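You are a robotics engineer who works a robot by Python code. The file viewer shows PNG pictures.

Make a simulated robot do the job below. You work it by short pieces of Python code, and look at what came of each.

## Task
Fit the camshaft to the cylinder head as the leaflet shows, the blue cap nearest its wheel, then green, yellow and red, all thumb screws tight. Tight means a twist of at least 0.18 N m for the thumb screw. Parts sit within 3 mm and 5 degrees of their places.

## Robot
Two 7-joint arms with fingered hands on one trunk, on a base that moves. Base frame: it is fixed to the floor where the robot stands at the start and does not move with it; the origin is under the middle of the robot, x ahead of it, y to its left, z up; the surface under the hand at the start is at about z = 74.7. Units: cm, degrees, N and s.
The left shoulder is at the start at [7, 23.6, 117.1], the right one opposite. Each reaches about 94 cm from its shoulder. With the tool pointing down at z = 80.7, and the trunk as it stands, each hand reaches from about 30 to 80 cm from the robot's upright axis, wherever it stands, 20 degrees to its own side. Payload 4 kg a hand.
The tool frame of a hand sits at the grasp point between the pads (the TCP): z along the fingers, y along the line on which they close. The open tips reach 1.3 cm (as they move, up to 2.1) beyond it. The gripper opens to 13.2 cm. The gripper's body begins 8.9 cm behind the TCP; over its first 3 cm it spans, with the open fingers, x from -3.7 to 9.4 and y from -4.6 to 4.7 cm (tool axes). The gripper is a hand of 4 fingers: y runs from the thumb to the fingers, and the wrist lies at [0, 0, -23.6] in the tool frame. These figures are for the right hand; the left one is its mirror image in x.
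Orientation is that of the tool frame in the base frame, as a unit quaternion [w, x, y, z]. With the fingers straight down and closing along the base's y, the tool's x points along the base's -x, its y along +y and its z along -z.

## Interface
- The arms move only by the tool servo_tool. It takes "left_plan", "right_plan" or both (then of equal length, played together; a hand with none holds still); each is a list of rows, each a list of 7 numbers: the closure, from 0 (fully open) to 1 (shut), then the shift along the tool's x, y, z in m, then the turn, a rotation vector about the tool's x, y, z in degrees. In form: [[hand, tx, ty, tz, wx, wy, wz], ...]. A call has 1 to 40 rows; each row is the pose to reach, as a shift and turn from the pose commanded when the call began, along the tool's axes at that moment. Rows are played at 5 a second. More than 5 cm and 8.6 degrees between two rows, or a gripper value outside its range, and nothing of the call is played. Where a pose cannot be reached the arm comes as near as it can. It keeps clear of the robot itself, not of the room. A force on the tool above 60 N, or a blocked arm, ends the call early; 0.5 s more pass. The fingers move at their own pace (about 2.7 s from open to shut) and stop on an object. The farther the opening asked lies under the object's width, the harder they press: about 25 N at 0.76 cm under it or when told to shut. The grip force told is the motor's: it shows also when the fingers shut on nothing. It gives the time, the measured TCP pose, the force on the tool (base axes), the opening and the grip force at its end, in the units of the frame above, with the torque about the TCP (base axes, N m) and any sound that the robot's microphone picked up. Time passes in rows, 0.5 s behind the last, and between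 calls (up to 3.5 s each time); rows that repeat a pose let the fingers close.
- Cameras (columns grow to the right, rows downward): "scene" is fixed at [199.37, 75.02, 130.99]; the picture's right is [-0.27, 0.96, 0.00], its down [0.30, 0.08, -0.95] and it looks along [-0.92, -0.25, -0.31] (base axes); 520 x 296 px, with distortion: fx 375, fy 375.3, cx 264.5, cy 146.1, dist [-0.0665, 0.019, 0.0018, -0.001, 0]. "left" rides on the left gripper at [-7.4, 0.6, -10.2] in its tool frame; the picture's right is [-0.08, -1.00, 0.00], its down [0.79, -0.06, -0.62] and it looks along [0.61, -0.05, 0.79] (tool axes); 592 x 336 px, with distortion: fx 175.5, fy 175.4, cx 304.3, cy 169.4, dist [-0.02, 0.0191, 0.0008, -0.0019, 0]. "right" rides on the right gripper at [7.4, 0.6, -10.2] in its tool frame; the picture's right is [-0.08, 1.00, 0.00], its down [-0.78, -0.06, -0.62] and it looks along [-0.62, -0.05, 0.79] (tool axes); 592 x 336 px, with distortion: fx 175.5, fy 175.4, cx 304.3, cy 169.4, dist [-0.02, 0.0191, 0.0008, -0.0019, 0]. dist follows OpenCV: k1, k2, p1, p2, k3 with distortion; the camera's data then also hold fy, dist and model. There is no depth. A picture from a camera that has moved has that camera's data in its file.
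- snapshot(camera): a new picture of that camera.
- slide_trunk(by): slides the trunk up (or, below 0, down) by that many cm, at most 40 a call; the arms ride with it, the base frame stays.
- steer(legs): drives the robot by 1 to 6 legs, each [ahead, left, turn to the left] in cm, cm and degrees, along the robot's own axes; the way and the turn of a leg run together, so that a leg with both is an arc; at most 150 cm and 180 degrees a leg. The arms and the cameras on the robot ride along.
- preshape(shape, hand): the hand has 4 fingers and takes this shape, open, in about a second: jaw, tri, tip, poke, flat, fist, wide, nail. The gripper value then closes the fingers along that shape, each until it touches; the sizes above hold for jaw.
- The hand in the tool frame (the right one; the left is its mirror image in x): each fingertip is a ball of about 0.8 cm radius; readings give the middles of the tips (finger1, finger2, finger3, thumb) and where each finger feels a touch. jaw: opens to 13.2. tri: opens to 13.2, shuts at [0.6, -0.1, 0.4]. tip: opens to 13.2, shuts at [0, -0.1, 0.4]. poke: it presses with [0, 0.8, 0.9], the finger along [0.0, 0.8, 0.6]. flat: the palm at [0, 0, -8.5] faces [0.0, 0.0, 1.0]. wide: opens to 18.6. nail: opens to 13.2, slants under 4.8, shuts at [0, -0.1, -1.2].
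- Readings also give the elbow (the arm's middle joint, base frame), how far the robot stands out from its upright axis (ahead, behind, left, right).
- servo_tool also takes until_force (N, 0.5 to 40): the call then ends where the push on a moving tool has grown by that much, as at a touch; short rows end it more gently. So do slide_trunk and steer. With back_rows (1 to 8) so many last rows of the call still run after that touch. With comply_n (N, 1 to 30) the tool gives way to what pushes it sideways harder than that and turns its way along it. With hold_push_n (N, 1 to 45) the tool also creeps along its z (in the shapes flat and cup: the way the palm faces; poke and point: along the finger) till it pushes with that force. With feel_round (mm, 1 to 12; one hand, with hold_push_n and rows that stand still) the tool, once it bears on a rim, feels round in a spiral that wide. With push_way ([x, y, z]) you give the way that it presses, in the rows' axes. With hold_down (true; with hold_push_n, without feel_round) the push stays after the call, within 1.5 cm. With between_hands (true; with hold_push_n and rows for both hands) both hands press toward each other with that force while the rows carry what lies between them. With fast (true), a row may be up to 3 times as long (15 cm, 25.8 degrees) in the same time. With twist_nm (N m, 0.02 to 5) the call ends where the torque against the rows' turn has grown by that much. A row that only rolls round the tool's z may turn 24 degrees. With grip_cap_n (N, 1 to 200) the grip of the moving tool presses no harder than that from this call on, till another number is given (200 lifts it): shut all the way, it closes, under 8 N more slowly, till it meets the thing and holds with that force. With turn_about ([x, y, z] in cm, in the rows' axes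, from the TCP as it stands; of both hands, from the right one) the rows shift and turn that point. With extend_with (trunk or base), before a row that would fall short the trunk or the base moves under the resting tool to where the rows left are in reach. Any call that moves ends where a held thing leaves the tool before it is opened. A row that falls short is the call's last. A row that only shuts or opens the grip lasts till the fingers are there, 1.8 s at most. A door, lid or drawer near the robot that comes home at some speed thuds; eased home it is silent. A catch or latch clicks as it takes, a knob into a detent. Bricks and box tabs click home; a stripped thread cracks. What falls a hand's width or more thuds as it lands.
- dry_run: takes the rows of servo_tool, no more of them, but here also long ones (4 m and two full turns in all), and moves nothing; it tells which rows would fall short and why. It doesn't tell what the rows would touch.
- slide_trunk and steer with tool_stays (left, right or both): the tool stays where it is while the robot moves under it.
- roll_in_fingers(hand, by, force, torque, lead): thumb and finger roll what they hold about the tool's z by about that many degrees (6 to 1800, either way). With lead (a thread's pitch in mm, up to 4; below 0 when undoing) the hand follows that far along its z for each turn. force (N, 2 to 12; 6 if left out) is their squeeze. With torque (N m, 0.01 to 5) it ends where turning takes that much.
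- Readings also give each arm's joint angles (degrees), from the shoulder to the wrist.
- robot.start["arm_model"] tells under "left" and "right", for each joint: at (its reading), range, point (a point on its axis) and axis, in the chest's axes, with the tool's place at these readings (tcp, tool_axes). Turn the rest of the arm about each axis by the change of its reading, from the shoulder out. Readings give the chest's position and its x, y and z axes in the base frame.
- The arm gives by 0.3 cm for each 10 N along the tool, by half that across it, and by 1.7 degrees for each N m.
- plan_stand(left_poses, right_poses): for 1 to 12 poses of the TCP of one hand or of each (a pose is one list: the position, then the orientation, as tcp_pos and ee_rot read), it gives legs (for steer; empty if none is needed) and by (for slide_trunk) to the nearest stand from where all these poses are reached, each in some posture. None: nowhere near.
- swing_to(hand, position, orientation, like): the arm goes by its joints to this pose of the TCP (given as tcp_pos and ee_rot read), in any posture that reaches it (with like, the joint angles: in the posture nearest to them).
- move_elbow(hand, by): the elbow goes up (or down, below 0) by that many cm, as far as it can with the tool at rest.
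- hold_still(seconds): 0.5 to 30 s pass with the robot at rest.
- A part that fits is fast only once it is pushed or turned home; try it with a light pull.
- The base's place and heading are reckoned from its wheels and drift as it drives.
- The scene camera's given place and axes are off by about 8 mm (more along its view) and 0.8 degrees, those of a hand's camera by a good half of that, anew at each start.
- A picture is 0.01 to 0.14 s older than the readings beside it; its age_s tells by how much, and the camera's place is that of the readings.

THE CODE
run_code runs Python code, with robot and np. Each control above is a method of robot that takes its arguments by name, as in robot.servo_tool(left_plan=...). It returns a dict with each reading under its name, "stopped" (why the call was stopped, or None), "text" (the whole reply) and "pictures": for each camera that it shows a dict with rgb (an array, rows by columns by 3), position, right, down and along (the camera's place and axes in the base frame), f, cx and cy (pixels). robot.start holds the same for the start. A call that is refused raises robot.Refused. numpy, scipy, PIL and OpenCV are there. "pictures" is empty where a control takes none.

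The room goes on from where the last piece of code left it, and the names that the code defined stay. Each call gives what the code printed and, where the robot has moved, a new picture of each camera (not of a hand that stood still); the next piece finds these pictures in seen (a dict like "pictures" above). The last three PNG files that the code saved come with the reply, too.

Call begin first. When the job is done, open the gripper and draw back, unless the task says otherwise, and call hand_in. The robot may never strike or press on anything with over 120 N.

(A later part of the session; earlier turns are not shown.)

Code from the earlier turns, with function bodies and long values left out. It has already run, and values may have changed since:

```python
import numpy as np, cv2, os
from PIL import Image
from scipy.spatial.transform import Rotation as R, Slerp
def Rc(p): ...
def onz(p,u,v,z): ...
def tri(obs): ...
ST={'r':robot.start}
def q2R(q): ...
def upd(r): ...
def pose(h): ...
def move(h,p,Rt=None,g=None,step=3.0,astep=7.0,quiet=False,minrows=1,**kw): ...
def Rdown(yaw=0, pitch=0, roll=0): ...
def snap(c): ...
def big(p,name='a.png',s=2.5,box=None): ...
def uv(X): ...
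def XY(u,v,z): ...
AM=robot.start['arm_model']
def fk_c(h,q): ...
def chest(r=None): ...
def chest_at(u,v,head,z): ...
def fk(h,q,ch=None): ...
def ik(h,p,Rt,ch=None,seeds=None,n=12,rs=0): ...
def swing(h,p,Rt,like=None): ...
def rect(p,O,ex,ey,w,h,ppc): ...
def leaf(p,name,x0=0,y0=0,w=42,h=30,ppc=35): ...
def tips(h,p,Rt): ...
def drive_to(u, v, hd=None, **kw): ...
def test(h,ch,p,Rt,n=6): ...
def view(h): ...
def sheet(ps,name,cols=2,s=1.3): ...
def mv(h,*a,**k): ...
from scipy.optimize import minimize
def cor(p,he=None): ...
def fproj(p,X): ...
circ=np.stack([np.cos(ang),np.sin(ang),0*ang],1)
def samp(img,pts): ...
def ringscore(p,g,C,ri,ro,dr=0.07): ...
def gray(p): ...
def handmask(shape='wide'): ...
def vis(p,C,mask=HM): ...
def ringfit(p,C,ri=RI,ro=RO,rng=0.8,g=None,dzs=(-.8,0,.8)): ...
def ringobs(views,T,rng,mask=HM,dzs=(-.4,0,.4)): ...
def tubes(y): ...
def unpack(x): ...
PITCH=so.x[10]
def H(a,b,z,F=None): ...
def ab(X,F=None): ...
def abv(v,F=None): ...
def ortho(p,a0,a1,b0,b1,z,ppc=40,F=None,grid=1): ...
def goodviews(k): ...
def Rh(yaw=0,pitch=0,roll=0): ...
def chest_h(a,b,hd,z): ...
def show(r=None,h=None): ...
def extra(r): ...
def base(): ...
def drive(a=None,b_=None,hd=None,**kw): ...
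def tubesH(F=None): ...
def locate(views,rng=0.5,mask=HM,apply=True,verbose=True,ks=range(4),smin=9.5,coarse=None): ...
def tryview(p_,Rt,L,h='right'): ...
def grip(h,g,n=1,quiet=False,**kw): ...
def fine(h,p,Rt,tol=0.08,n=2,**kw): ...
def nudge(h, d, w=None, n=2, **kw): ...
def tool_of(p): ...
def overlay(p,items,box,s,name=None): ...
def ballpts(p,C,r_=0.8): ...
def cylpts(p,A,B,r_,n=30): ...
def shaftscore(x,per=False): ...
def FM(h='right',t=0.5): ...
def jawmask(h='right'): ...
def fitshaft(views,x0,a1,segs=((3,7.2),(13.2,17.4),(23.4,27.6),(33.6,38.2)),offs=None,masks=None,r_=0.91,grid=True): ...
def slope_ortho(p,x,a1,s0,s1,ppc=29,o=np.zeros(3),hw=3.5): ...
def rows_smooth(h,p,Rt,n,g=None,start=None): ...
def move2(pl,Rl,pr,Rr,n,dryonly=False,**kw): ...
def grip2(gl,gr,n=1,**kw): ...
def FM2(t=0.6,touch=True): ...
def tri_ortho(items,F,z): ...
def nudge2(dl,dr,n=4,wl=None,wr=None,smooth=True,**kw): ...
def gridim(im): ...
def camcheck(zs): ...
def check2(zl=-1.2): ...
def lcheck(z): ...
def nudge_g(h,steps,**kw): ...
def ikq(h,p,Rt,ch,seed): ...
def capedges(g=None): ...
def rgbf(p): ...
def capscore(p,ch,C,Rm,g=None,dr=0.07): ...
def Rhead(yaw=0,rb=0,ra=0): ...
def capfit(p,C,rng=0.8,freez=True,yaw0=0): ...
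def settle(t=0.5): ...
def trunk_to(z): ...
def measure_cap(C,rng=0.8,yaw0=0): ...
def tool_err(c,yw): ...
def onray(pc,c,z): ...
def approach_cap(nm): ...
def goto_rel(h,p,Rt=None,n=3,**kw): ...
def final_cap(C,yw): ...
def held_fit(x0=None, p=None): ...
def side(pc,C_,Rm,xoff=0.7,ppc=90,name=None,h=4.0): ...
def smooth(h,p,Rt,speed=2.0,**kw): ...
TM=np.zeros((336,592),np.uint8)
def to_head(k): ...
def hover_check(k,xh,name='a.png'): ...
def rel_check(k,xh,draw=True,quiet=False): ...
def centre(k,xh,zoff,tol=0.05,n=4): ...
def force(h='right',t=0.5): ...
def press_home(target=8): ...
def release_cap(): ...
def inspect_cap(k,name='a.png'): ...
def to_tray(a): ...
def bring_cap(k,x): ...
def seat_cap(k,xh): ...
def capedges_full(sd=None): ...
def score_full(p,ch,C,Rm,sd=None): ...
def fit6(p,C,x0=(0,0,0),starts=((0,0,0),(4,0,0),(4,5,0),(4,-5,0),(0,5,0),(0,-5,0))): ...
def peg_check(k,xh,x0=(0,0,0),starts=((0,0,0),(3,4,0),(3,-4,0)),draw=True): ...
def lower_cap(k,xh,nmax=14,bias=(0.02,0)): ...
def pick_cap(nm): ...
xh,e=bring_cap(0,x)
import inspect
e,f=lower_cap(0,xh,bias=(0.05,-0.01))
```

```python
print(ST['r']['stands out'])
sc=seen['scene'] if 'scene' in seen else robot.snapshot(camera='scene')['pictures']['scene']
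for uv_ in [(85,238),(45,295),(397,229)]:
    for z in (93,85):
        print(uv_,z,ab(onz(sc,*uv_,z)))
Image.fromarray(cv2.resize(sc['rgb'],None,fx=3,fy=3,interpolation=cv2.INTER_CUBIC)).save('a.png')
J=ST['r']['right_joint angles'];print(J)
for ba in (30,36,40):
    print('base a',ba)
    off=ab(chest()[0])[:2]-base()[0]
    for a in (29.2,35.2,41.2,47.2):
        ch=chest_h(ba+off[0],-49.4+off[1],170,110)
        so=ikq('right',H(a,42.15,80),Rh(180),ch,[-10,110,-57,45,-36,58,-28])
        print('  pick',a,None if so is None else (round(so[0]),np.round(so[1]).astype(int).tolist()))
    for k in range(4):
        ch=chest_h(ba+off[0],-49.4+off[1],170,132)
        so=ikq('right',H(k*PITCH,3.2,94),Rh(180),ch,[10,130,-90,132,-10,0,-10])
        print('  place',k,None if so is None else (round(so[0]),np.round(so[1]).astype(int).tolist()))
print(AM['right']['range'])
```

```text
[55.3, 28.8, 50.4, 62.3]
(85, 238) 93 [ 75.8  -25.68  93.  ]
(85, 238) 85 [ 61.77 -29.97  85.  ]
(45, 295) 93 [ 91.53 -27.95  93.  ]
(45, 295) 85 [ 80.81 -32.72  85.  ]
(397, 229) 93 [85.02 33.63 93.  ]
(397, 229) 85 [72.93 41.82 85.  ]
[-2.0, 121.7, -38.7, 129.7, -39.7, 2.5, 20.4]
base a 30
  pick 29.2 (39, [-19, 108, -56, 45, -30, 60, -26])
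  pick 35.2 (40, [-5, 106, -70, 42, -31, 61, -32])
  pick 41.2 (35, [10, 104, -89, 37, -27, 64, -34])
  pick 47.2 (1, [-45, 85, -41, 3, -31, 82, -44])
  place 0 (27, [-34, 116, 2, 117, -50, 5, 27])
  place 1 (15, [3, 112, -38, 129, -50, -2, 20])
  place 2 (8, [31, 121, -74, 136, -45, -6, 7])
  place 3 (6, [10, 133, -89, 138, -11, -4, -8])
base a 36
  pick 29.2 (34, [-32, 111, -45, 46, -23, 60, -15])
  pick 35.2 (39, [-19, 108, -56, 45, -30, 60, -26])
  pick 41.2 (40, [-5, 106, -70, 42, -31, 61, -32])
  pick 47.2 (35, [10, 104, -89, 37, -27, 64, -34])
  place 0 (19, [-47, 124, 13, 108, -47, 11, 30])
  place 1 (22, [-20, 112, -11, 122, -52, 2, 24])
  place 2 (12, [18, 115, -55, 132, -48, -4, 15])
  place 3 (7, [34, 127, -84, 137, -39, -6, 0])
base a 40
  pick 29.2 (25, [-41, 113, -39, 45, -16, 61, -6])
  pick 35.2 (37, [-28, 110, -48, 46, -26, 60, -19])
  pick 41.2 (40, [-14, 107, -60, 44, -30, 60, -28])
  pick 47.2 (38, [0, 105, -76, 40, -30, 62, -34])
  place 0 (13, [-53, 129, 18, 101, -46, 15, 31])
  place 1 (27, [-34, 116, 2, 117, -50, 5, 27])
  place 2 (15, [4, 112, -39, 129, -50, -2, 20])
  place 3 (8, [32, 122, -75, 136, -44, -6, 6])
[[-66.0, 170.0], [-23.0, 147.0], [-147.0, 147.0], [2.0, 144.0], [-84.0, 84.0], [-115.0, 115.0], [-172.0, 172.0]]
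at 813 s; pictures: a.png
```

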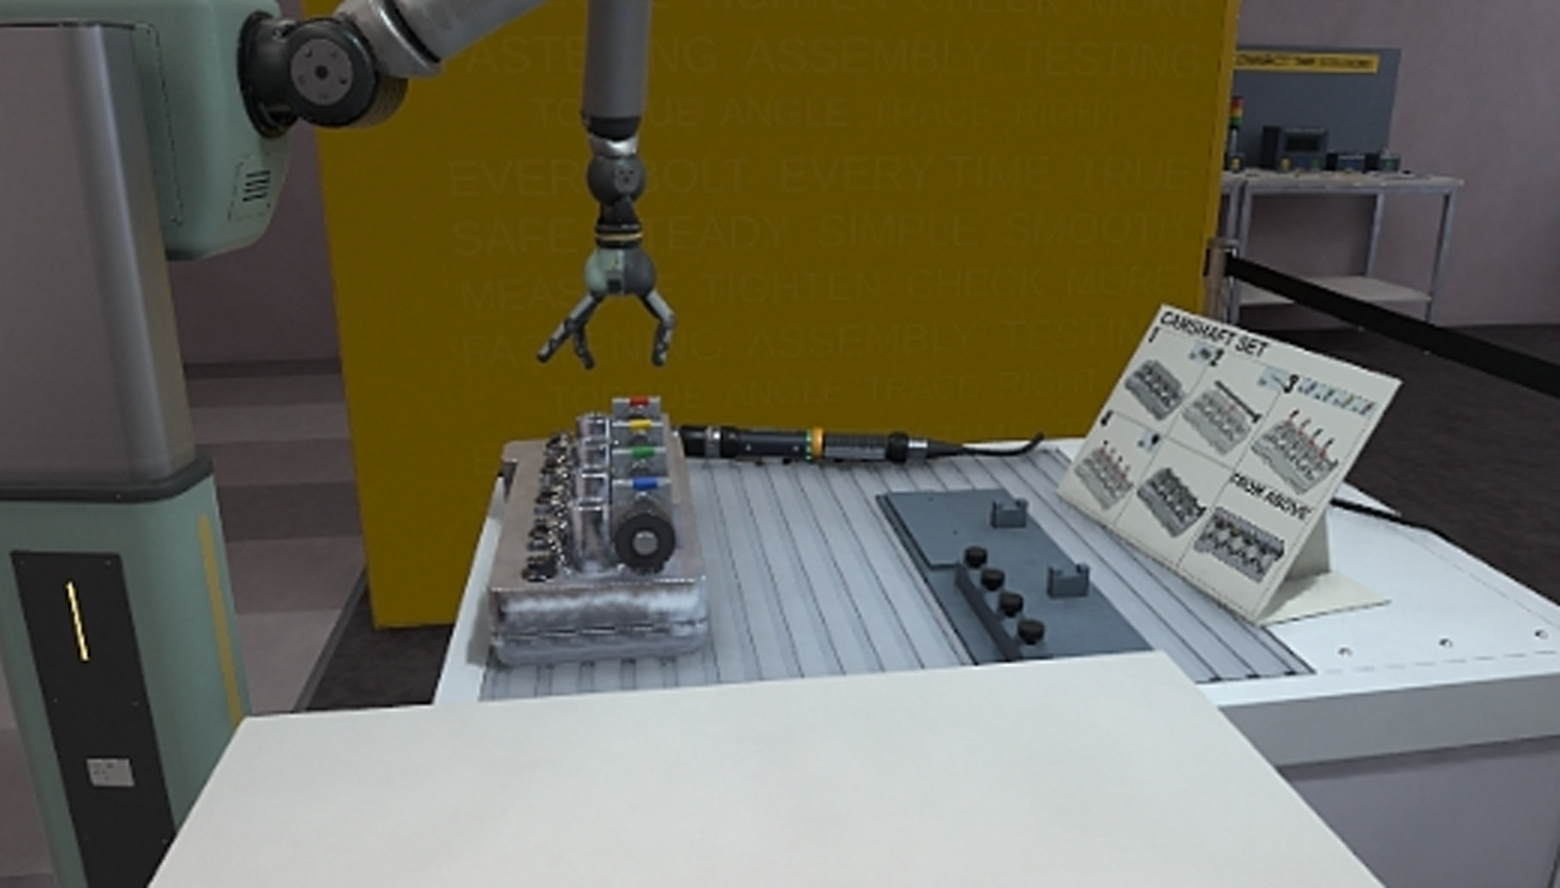

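```python
smooth('right',H(-5,6,101),Rh(180),2)
drive(24,-50.2);drive(35,-50.0)
show()
```

```text
base (array([ 23.98, -50.06]), np.float64(-189.8)) None
base (array([ 35.36, -50.13]), np.float64(-189.9)) None
t 818.0 stopped None
  left ab [-13.76 -60.76 112.54] z [-0. -0. -1.] y [ 0.99  0.15 -0.  ] F [-0.67 -0.21  0.  ] M [-0.02  0.   -0.01] w 13.16 g 0.0 J [129, 39, -118, 119, -74, 25, 4]
  right ab [ 17.28   5.17 100.94] z [-0.  0. -1.] y [ 0. -1. -0.] F [-0.44  0.45 -0.5 ] M [-0.02 -0.01 -0.03] w 7.23 g 0.0 J [6, 132, -44, 132, -38, 11, 18]
at 818 s; pictures: scene, right, left
```

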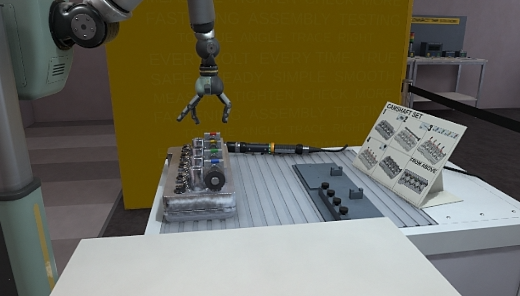

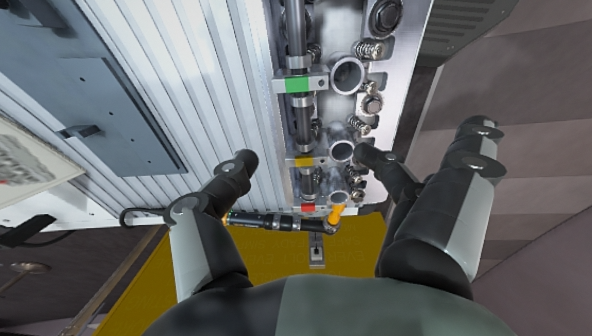

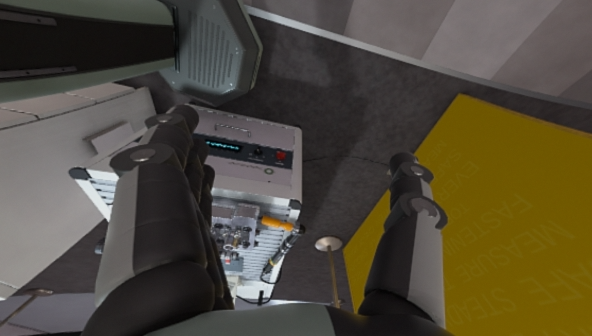

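```python
U=[];settle();U.append(view('right'))
for a,b,z in [(26,7,99),(14,7,98),(6,7,97)]:
    smooth('right',H(a,b,z),Rh(180),2);settle();U.append(view('right'))
Fn,pcs=locate(U,mask=TM,rng=0.6,coarse=1.5)
Fn,pcs=locate(U,mask=TM,rng=0.3)
show(h='right')
smooth('right',H(18,21,100),Rh(180),3)
smooth('right',H(29,39,106),Rh(180),3)
trunk_to(110);show(h='right')
smooth('right',H(29.2,42.2,86),Rh(180),2);settle();show(h='right');S0=view('right')
Image.fromarray(cv2.resize(S0['rgb'],None,fx=2.5,fy=2.5,interpolation=cv2.INTER_CUBIC)).save('a.png')
```

```text
rings [(0, 2, 18), (1, 3, 19), (2, 2, 17), (3, 1, 18)] px 0.02 cost 2.2 shift at mid [ 0.09 -0.07] dth 0.2
rings [(0, 2, 18), (1, 3, 19), (2, 2, 17), (3, 1, 18)] px 0.02 cost 2.2 shift at mid [-0.  0.] dth 0.0
t 826.6 stopped None
  right ab [ 5.83  6.86 96.66] z [ 0. -0. -1.] y [-0.01 -1.    0.  ] F [ 0.45  0.21 -0.3 ] M [ 0.04  0.   -0.01] w 7.23 g 0.1 J [-20, 118, -11, 114, -49, 11, 21]
t 835.6 stopped None
  right ab [29.13 39.08 84.26] z [ 0.  0. -1.] y [-0.01 -1.   -0.  ] F [-0.18  0.09 -0.1 ] M [0.   0.02 0.01] w 7.23 g 0.1 J [-14, 117, -55, 56, -33, 57, -23]
t 837.1 stopped None
  right ab [29.1  42.37 86.26] z [-0. -0. -1.] y [ 0. -1.  0.] F [ 0.3 -0.5 -0.2] M [0.02 0.04 0.02] w 7.23 g 0.1 J [-27, 113, -49, 41, -28, 68, -21]
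at 837 s; pictures: scene, right, left, a.png
```

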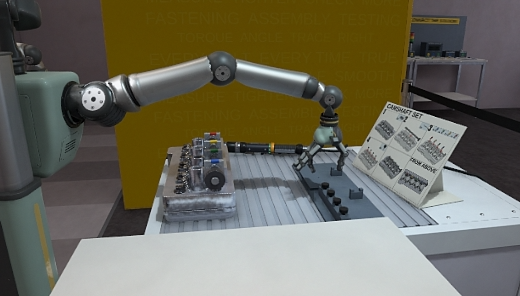

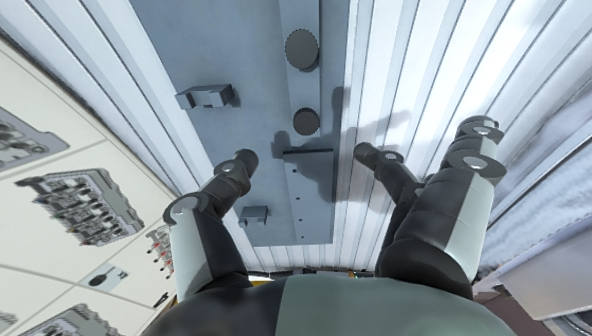

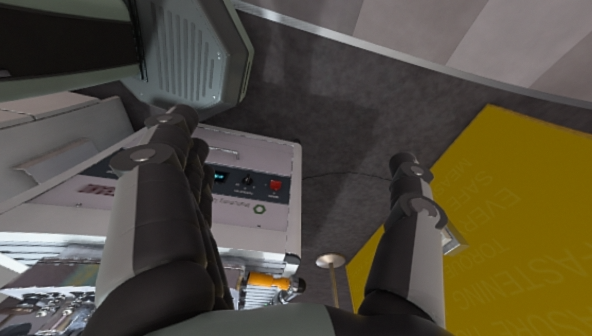

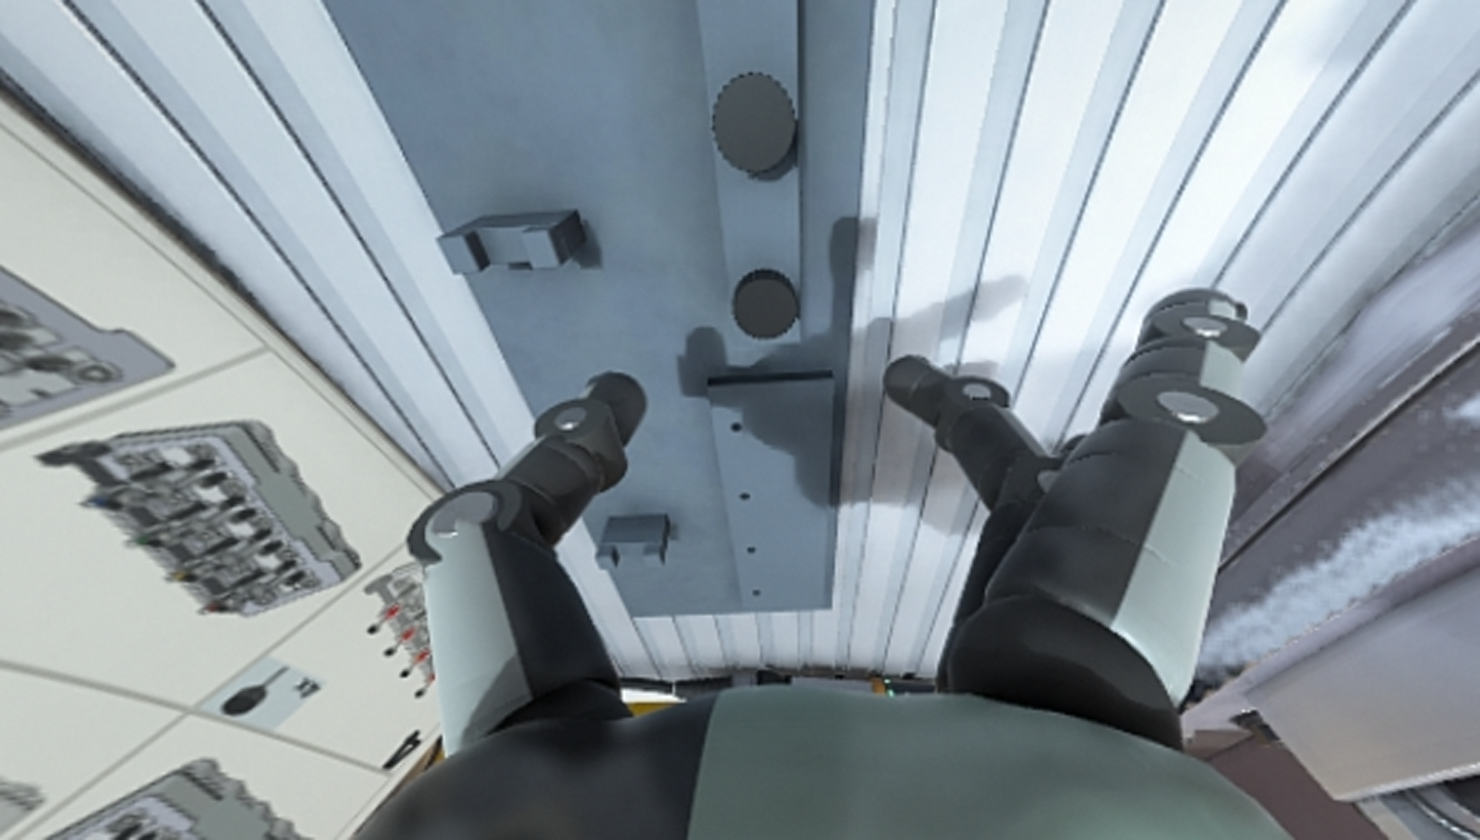

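```python
SV=[S0]
for a,b,z in [(23,42.2,84),(29,42.2,83.5),(35,42.2,83.5),(41,41,83.5),(40,35,82),(33,33,80),(27,33,80)]:
    smooth('right',H(a,b,z),Rh(180),2);settle();SV.append(view('right'));print(ab(pose('right')[0]),np.round(ST['r']['right_joint angles']))
ims=[ortho(cor(p),26,50,38,46,80.5,30) for p in SV]
Image.fromarray(np.vstack([np.hstack(ims[i:i+2]) for i in range(0,8,2)])).save('a.png')
Image.fromarray(cv2.resize(SV[-2]['rgb'],None,fx=2.5,fy=2.5,interpolation=cv2.INTER_CUBIC)).save('b.png')
```

```text
[23.15 42.2  83.63] [-41. 114. -36.  40. -24.  67. -12.]
[28.94 42.15 83.55] [-29. 112. -48.  42. -27.  64. -20.]
[35.   42.23 83.68] [-17. 110. -59.  41. -29.  65. -26.]
[40.82 41.03 83.49] [  0. 110. -74.  43. -35.  63. -37.]
[40.25 34.9  81.91] [ 19. 120. -80.  68. -40.  46. -35.]
[32.75 32.98 79.91] [ 15. 118. -69.  74. -44.  39. -30.]
[27.16 33.15 80.09] [  7. 116. -56.  73. -48.  38. -27.]
at 851 s; pictures: scene, right, a.png, b.png
```

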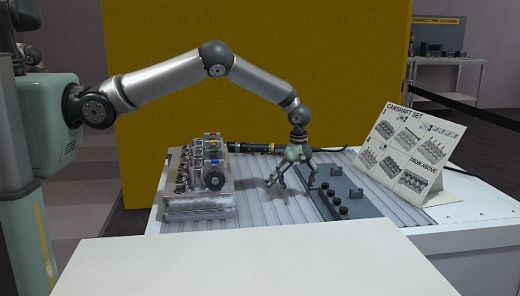

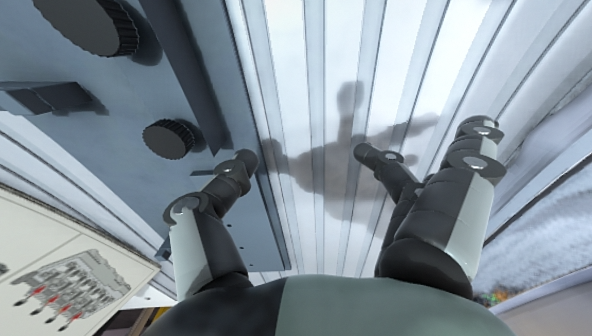

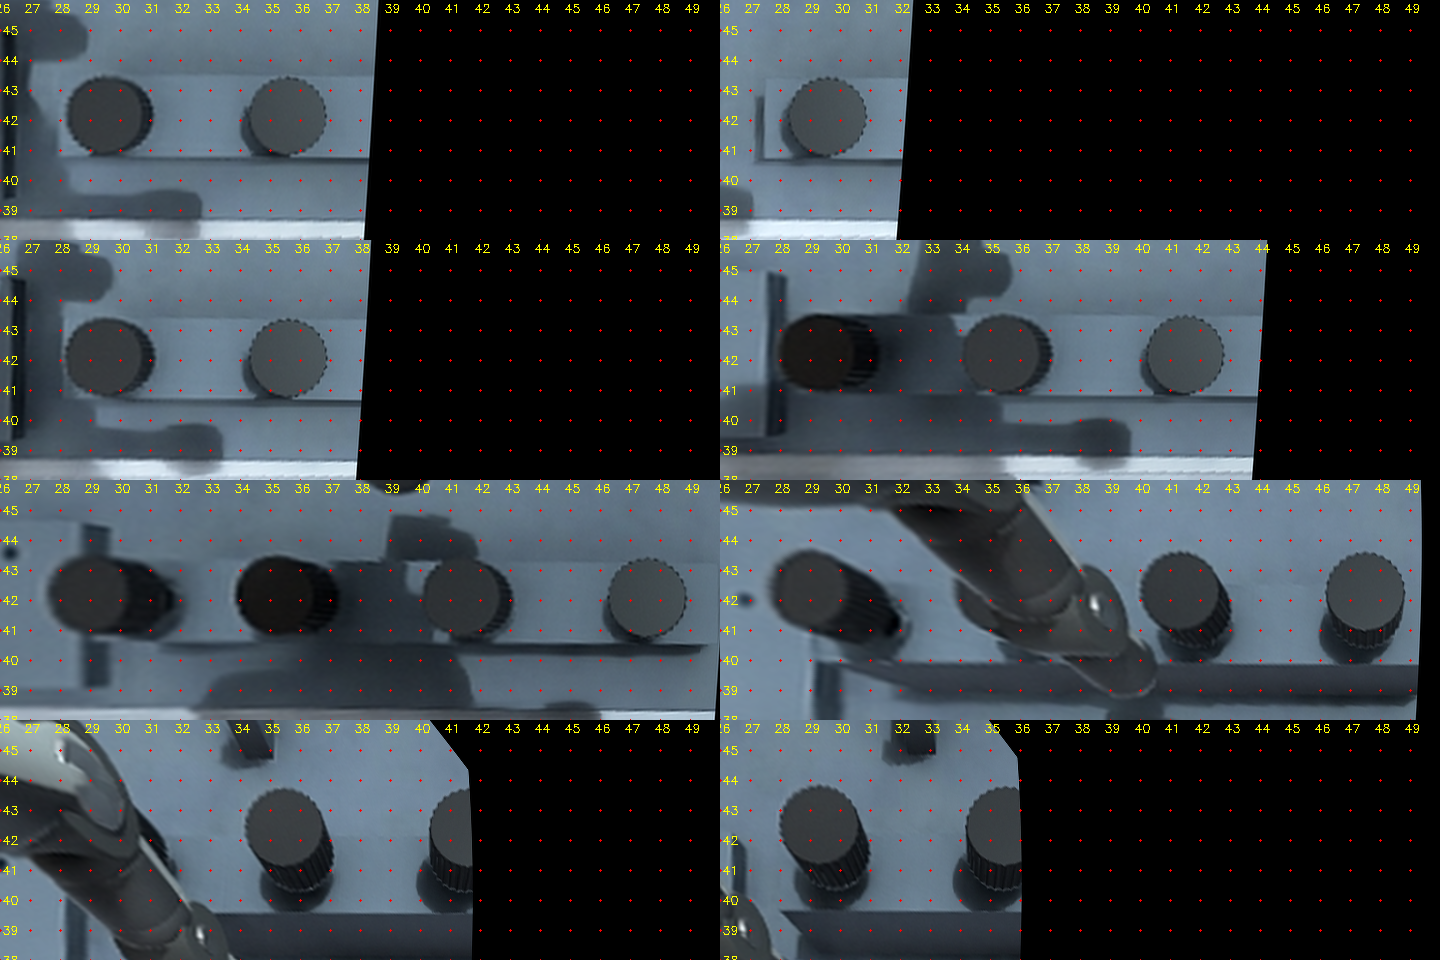

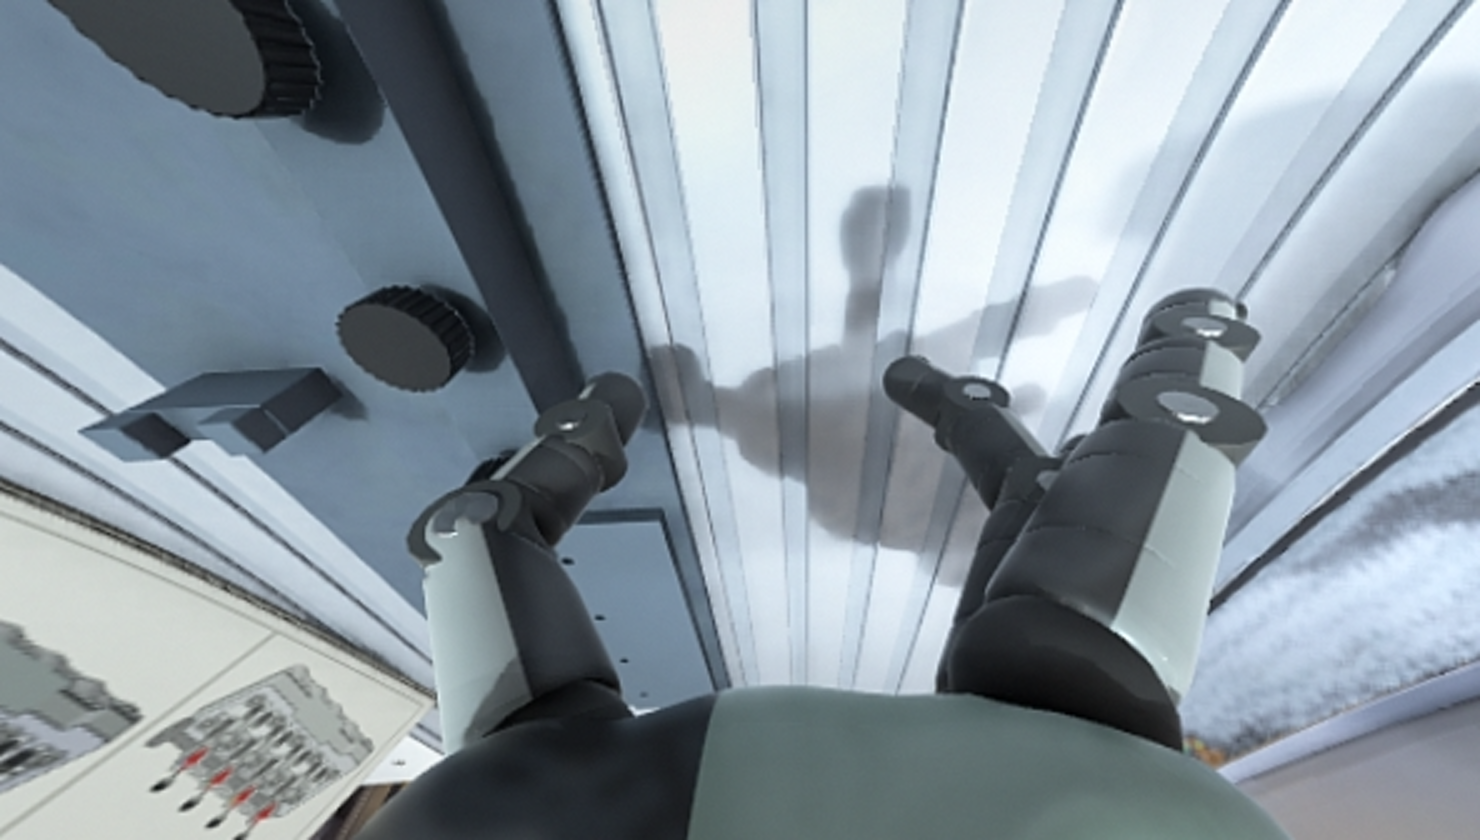

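```python
ANG=np.linspace(0,2*np.pi,72,endpoint=False);CU=np.c_[np.cos(ANG),np.sin(ANG),0*ANG]
def headscore(pc,g,C,r=1.25,hh=1.2,ax=np.array([0,0,1.]),excl=None,e=0.06,both=True):
    # C: centre of the head's top face; ax: up axis
    u=np.cross([0,1,0],ax);u/=np.linalg.norm(u);v=np.cross(ax,u);D=CU[:,:1]*u+CU[:,1:2]*v
    keep=np.ones(72,bool) if excl is None else np.abs(D@excl)<0.8
    P=C+D*r;tocam=np.array(pc['position'])-P;front=(D*tocam).sum(1)>0
    d=samp(g,fproj(pc,C+D*(r+e)))-samp(g,fproj(pc,C+D*(r-e)))
    s=np.sqrt(np.abs(d)+4)[keep].sum()
    Cb=C-ax*hh;db=samp(g,fproj(pc,Cb+D*(r+e)))-samp(g,fproj(pc,Cb+D*(r-e)))
    if both: s=s+np.sqrt(np.maximum(db,0)+4)[keep&front].sum()+2*(keep&~front).sum()
    return s/keep.sum()
obs={0:[0,1,2,3,4,5,7],1:[0,2,3,4,6],2:[3,4,5],3:[4,5]}
PC=[cor(p) for p in SV];GG=[gray(p) for p in SV]
def cost(x): return -sum(headscore(PC[i],GG[i],H(x[3+2*j],x[4+2*j],x[0]),x[1],x[2]) for j in obs for i in obs[j])
x0=np.r_[80.9,1.25,1.2,29.5,42.15,35.5,42.15,41.45,42.15,47.45,42.1]
so=minimize(cost,x0,method='Powell',options={'xtol':1e-3,'direc':np.eye(11)*.05});print(so.x,-so.fun/17)
SX=so.x
ims=[]
for i,j in [(7,0),(5,0),(6,1),(5,3),(4,0),(2,0)]:
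    C=H(SX[3+2*j],SX[4+2*j],SX[0]);c=fproj(PC[i],C).astype(int);u0=int(np.clip(c[0]-40,0,512));v0=int(np.clip(c[1]-40,0,256))
    ims.append(overlay(PC[i],[(C+CU[::2]*SX[1],(255,0,0)),(C+CU[::2]*SX[1]-[0,0,SX[2]],(0,255,0))],(u0,v0,u0+80,v0+80),6))
im=np.vstack([np.hstack(ims[:3]),np.hstack(ims[3:])]);Image.fromarray((255*(im/255.)**.6).astype(np.uint8)).save('a.png')
```

```text
[80.87  1.27  0.96 29.6  42.14 35.63 42.11 41.53 42.12 47.57 42.04] 8.024452130946209
at 851 s; pictures: a.png
```

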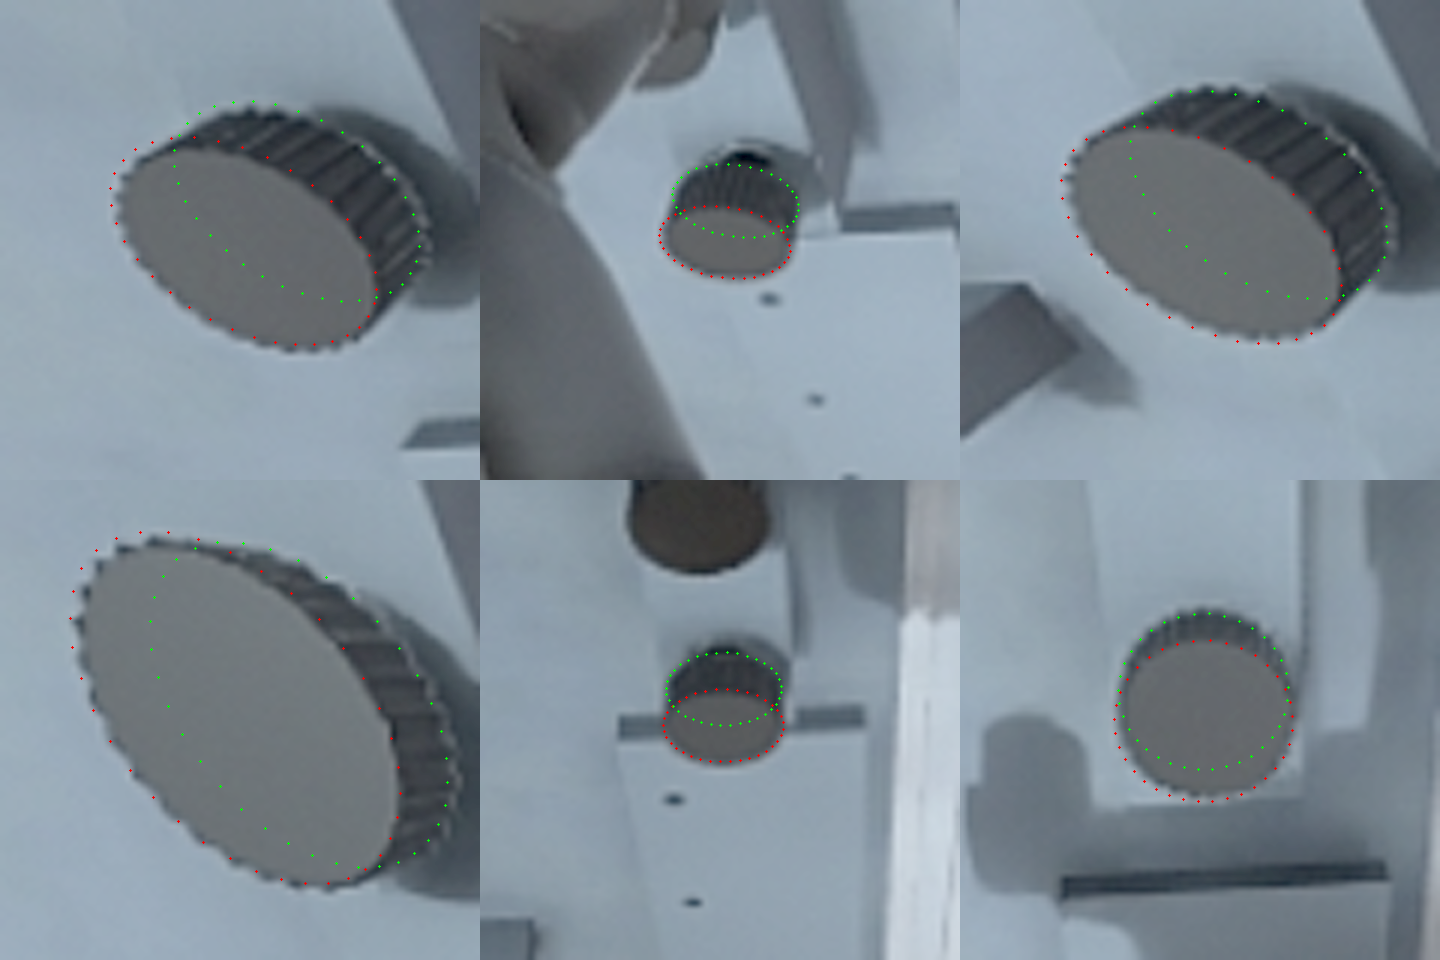

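```python
RS,HS,ZS=1.23,1.0,80.87
SCR={j:SX[3+2*j:5+2*j].copy() for j in range(4)}
def headfit(pc,C0,rng=0.5,ax=np.array([0,0,1.]),excl=None,free=False):
    g=gray(pc);xs=np.arange(-rng,rng+.01,.08);best=(-1,None)
    for a in xs:
        for b in xs:
            s=headscore(pc,g,C0+[a,b,0],RS,HS,ax,excl)
            if s>best[0]: best=(s,[a,b])
    o=np.array(pc['position'])
    def cen(d):
        c=C0+[d[0],d[1],0];return o+(c-o)*(1+(d[2] if free else 0)/(C0[2]-o[2]))
    d0=np.r_[best[1],0]
    so=minimize(lambda d:-headscore(pc,g,cen(d),RS,HS,ax,excl),d0,method='Nelder-Mead',options={'xatol':2e-3,'fatol':1e-4,'initial_simplex':d0+np.array([[0,0,0],[.05,0,0],[0,.05,0],[0,0,.2]])})
    return cen(so.x),-so.fun
def draw_head(pc,C,name='a.png',extra_=(),box=(244,95,364,215),s=7):
    im=overlay(pc,[(C+CU[::2]*RS,(255,0,0)),(C+CU[::2]*RS-[0,0,HS],(0,255,0))]+list(extra_),box,s)
    im=(255*(im/255.)**.7).astype(np.uint8)
    if name: Image.fromarray(im).save(name)
    return im
def see_screw(C0,rng=0.5,excl=False,name=None):
    settle();p=view('right');pc=cor(p);t,Rt=tool_of(p)
    C,s=headfit(pc,C0,rng,excl=Rt.apply([0,1,0]) if excl else None)
    rel=ab(C)-ab(t);print('head',ab(C),round(s,1),'tcp',ab(t),'rel',rel)
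    if name: draw_head(pc,C,name)
    return C,rel,pc
smooth('right',H(28,36,84),Rh(180),2)
grip('right',0.64,1,quiet=True)
smooth('right',H(*SCR[0],83.6),Rh(180),2)
C,rel,pc=see_screw(H(*SCR[0],ZS),name='a.png')
print(ST['r']['right_fingertips'],ST['r']['right_gripper_width'])
```

```text
head [29.46 42.18 80.87] 7.8 tcp [29.62 42.3  83.34] rel [-0.16 -0.12 -2.47]
[[2.4, 10.07, -1.18], [0.03, 3.21, 0.52], [-2.29, 9.93, -0.94], [0.0, -3.41, 0.32]] 4.84
at 857 s; pictures: scene, right, a.png
```

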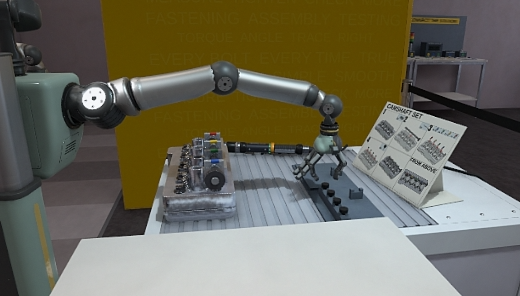

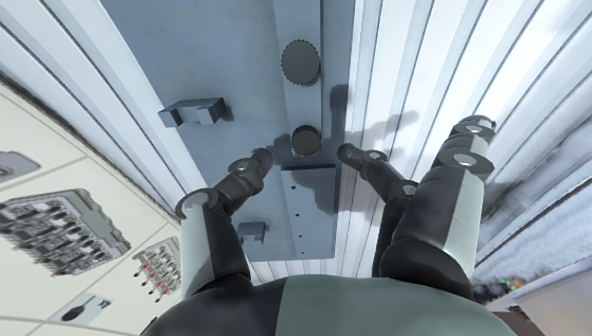

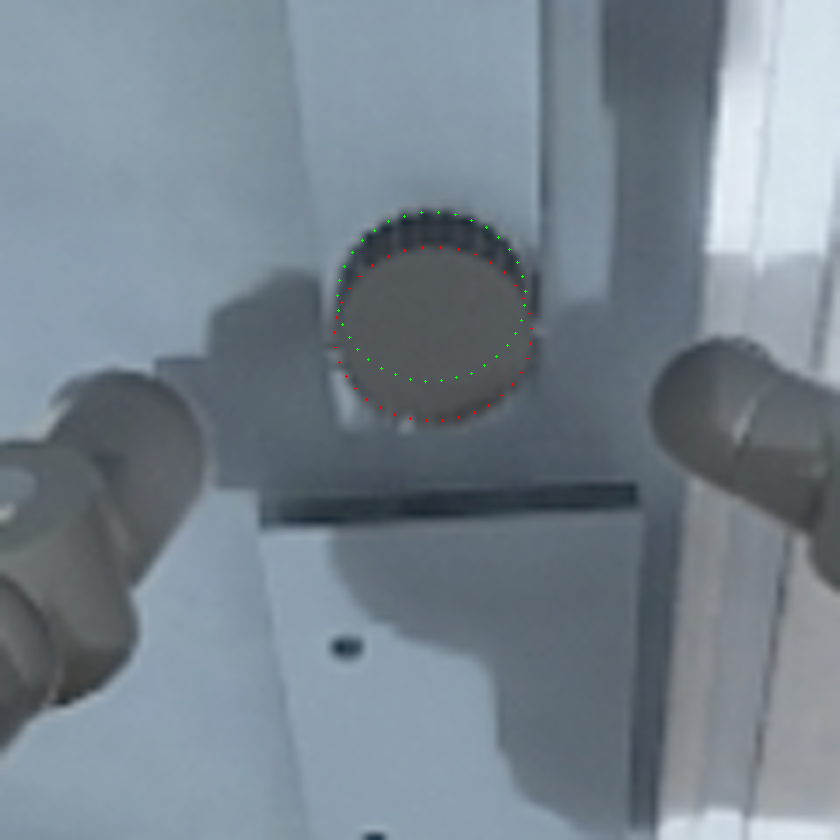

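```python
allv=SV+U
oo=np.array([q2R(p['q']).inv().apply(np.array(p['position'])-p['tcp']) for p in allv]);print(oo.mean(0),oo.std(0))
rr=np.array([(q2R(p['q']).inv()*R.from_matrix(Rc(p))).as_rotvec(degrees=True) for p in allv]);print(rr.mean(0),rr.std(0))
CAMO=np.array([7.4,0.6,-10.2])
def tcam(p):
    Rt=q2R(p['q']);return np.array(p['position'])-Rt.apply(CAMO),Rt
RS=1.27
def see_screw(C0,rng=0.5,excl=False,name=None,quiet=False):
    settle();p=view('right');pc=cor(p);t,Rt=tcam(p)
    C,s=headfit(pc,C0,rng,excl=Rt.apply([0,1,0]) if excl else None)
    rel=ab(C)-ab(t)
    if not quiet: print('head',ab(C),round(s,1),'tcp',ab(t),'rel',rel)
    if name: draw_head(pc,C,name)
    return C,rel,pc
TG=np.array([0,0.1,0.1])
C,rel,pc=see_screw(H(*SCR[0],ZS))
nudge('right',[rel[0]-TG[0],rel[1]-TG[1],-1.2],n=4)
C,rel,pc=see_screw(C)
d=rel-TG;nudge('right',d,n=5,until_force=4);print(ST['r']['stopped'])
for i in range(4):
    C,rel,pc=see_screw(C,0.3,name='a.png');d=rel-TG
    if abs(d[0])<0.07 and abs(d[1])<0.1 and abs(d[2])<0.12: break
    nudge('right',d*.85,n=2)
show(h='right')
```

```text
[  7.43   0.66 -10.18] [0.09 0.07 0.07]
[-28.92 -31.27  90.61] [0.09 0.1  0.07]
head [29.44 42.19 80.87] 8.0 tcp [29.56 42.23 83.48] rel [-0.11 -0.04 -2.61]
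head [29.56 42.24 80.87] 7.6 tcp [29.4  42.11 82.12] rel [ 0.16  0.14 -1.25]
None
head [29.56 42.26 80.87] 8.0 tcp [29.46 42.15 80.82] rel [0.11 0.11 0.05]
head [29.53 42.26 80.87] 8.0 tcp [29.5  42.08 80.69] rel [0.03 0.18 0.18]
t 862.4 stopped None
  right ab [29.55 41.98 80.75] z [ 0.   -0.01 -1.  ] y [ 0.   -1.    0.01] F [-0.13  0.18 -0.6 ] M [-0.01  0.   -0.01] w 4.84 g 0.1 J [-35, 108, -39, 38, -35, 64, -27]
at 862 s; pictures: scene, right, a.png
```

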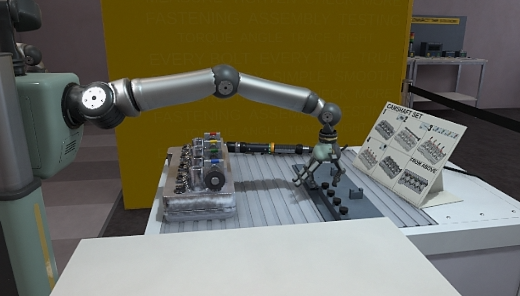

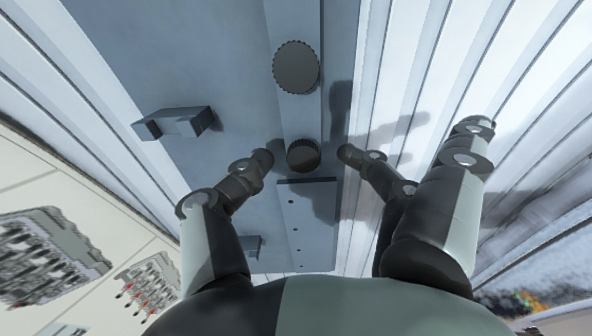

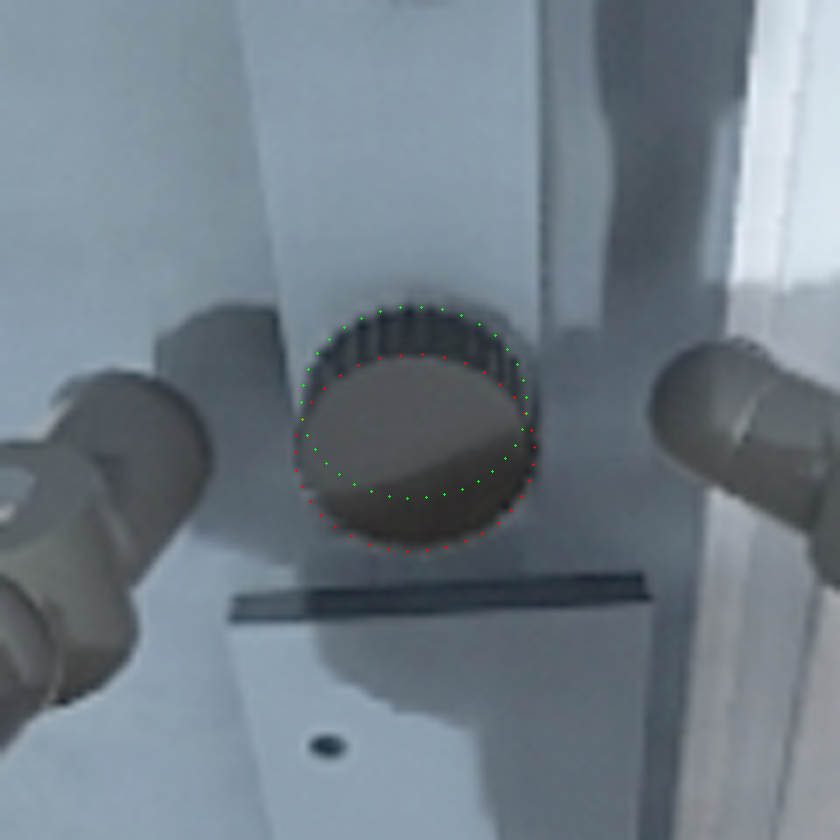

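```python
nudge('right',[0,0.12,0.05],n=2)
C,rel,pc=see_screw(C,0.3)
r=grip('right',1.0,1,grip_cap_n=14);f,m=force();print('closed F',f,m);print(ST['r']['right_fingertips'],ST['r']['right_gripper_width'],ST['r']['right_grasp_force']);extra(ST['r'])
C,rel,pc=see_screw(C,0.3,excl=True,name='b.png')
r=nudge('right',[0,0,1.5],n=8,until_force=8);print(r['stopped']);print(force())
C,rel,pc=see_screw(C+[0,0,1.5],0.3,excl=True,name='a.png')
```

```text
head [29.62 42.11 80.87] 8.6 tcp [29.6  42.15 80.78] rel [ 0.02 -0.04  0.09]
g 1.0 w 2.43 f 13.9 [[2.25, 9.69, -0.8], [-0.01, 1.7, 0.33], [-2.23, 9.54, -0.63], [0.04, -2.22, 0.31]]
  >> right_touch: [-, [-0.11, 1.04, 0.47], -, [0.09, -1.47, 0.24]]
closed F [ 0.39 -0.77 -0.8 ] [-0.06  0.01 -0.05]
[[2.35, 8.94, -0.07], [0.05, 1.69, 0.56], [-2.24, 8.62, -0.03], [0.04, -2.22, 0.31]] 2.34 6.9
  >> right_touch: [-, [-0.14, 1.2, 0.49], -, [-0.03, -1.53, 0.38]]
head [29.55 42.29 80.87] 8.1 tcp [29.59 42.13 80.83] rel [-0.04  0.16  0.04]
None
(array([-0.06, -0.76, -0.4 ]), array([-0.01, -0.02,  0.01]))
head [29.49 42.41 82.37] 7.5 tcp [29.64 42.23 82.5 ] rel [-0.14  0.18 -0.13]
at 869 s; pictures: scene, right, b.png, a.png
```

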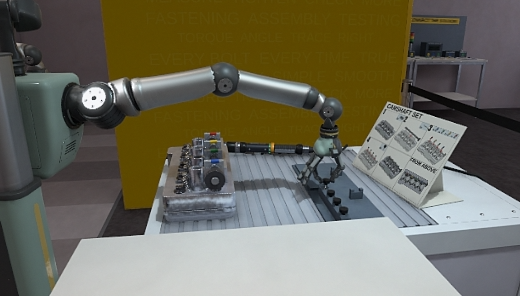

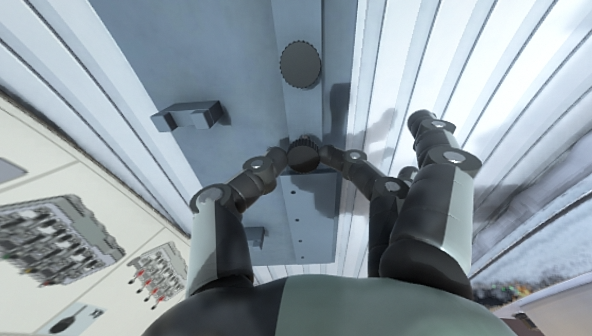

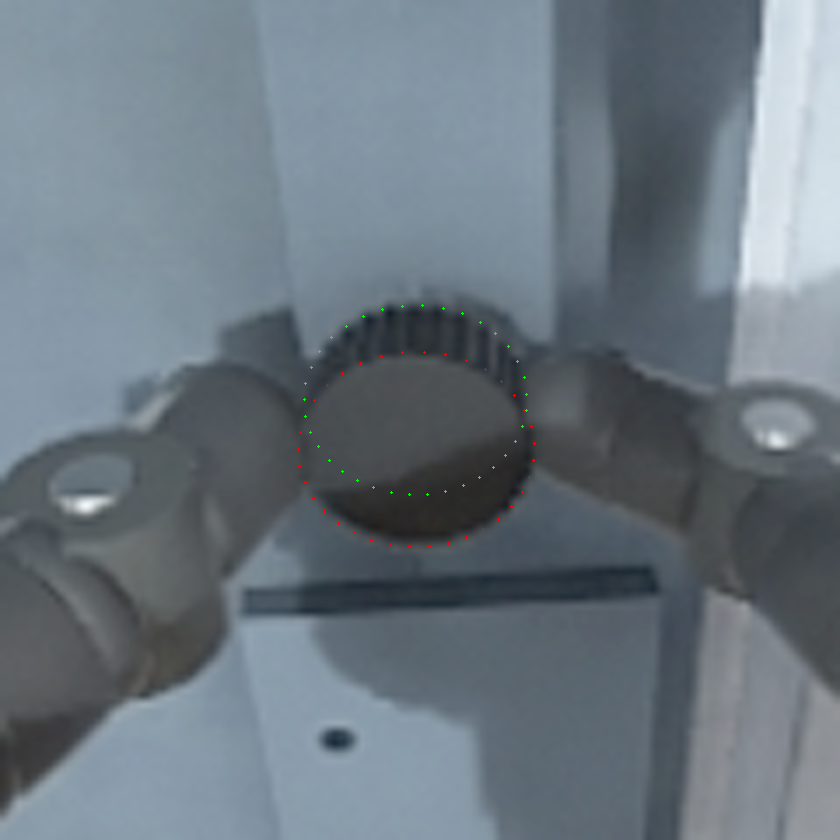

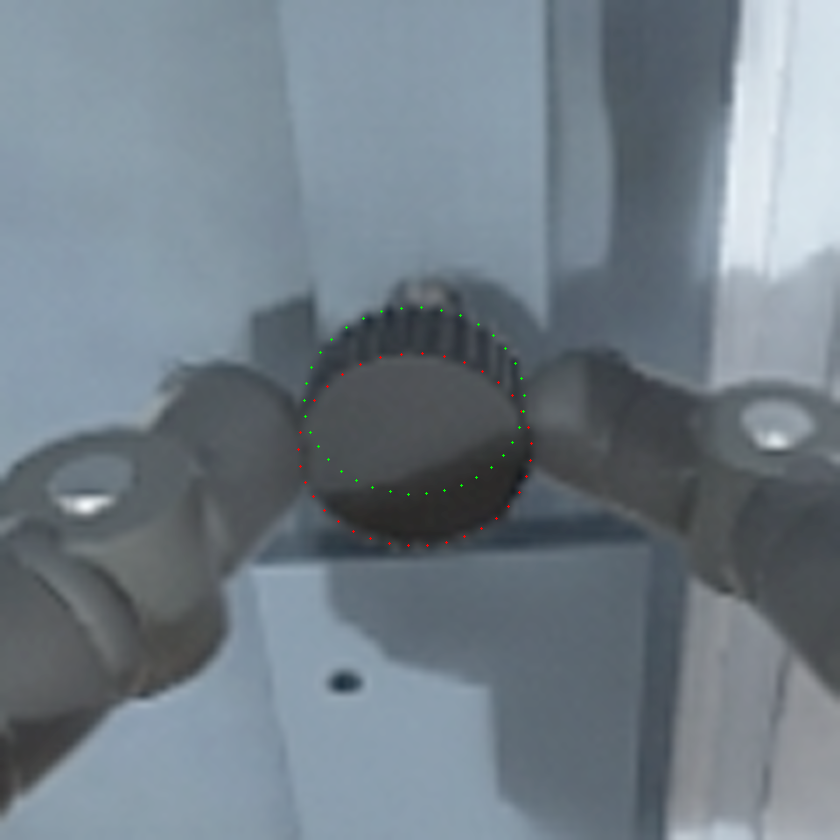

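```python
LV=[];ims=[]
for dz in (0.6,0.6,0.6,0.6,1.0,1.5):
    r=nudge('right',[0,0,dz],n=3,until_force=8);settle();p=view('right');LV.append(p)
    print(ab(tcam(p)[0]),ST['r']['right_gripper_width'],ST['r']['right_grasp_force'],r['stopped'])
    im=cv2.resize(p['rgb'][110:160,285:325],None,fx=10,fy=10,interpolation=cv2.INTER_CUBIC);ims.append((255*(im/255.)**.7).astype(np.uint8))
Image.fromarray(np.vstack([np.hstack(ims[:3]),np.hstack(ims[3:])])).save('a.png');show(h='right')
```

```text
[29.76 42.11 83.09] 2.27 6.0 None
[29.6  42.23 83.76] 2.22 6.2 None
[29.68 42.16 84.15] 2.17 6.4 None
[29.82 42.07 84.81] 2.17 6.3 None
[29.62 42.13 85.88] 2.17 6.4 None
[29.75 42.17 87.38] 2.17 6.2 None
t 878.4 stopped None
  right ab [29.64 42.19 87.48] z [ 0.01 -0.01 -1.  ] y [-0.   -1.    0.01] F [-0.62  0.1  -0.2 ] M [ 0.03 -0.05  0.04] w 2.17 g 6.2 J [-30, 113, -45, 36, -38, 70, -30]
  >> right_touch: [-, [-0.11, 1.09, 0.58], -, [0.0, -1.41, 0.3]]
at 878 s; pictures: scene, right, a.png
```

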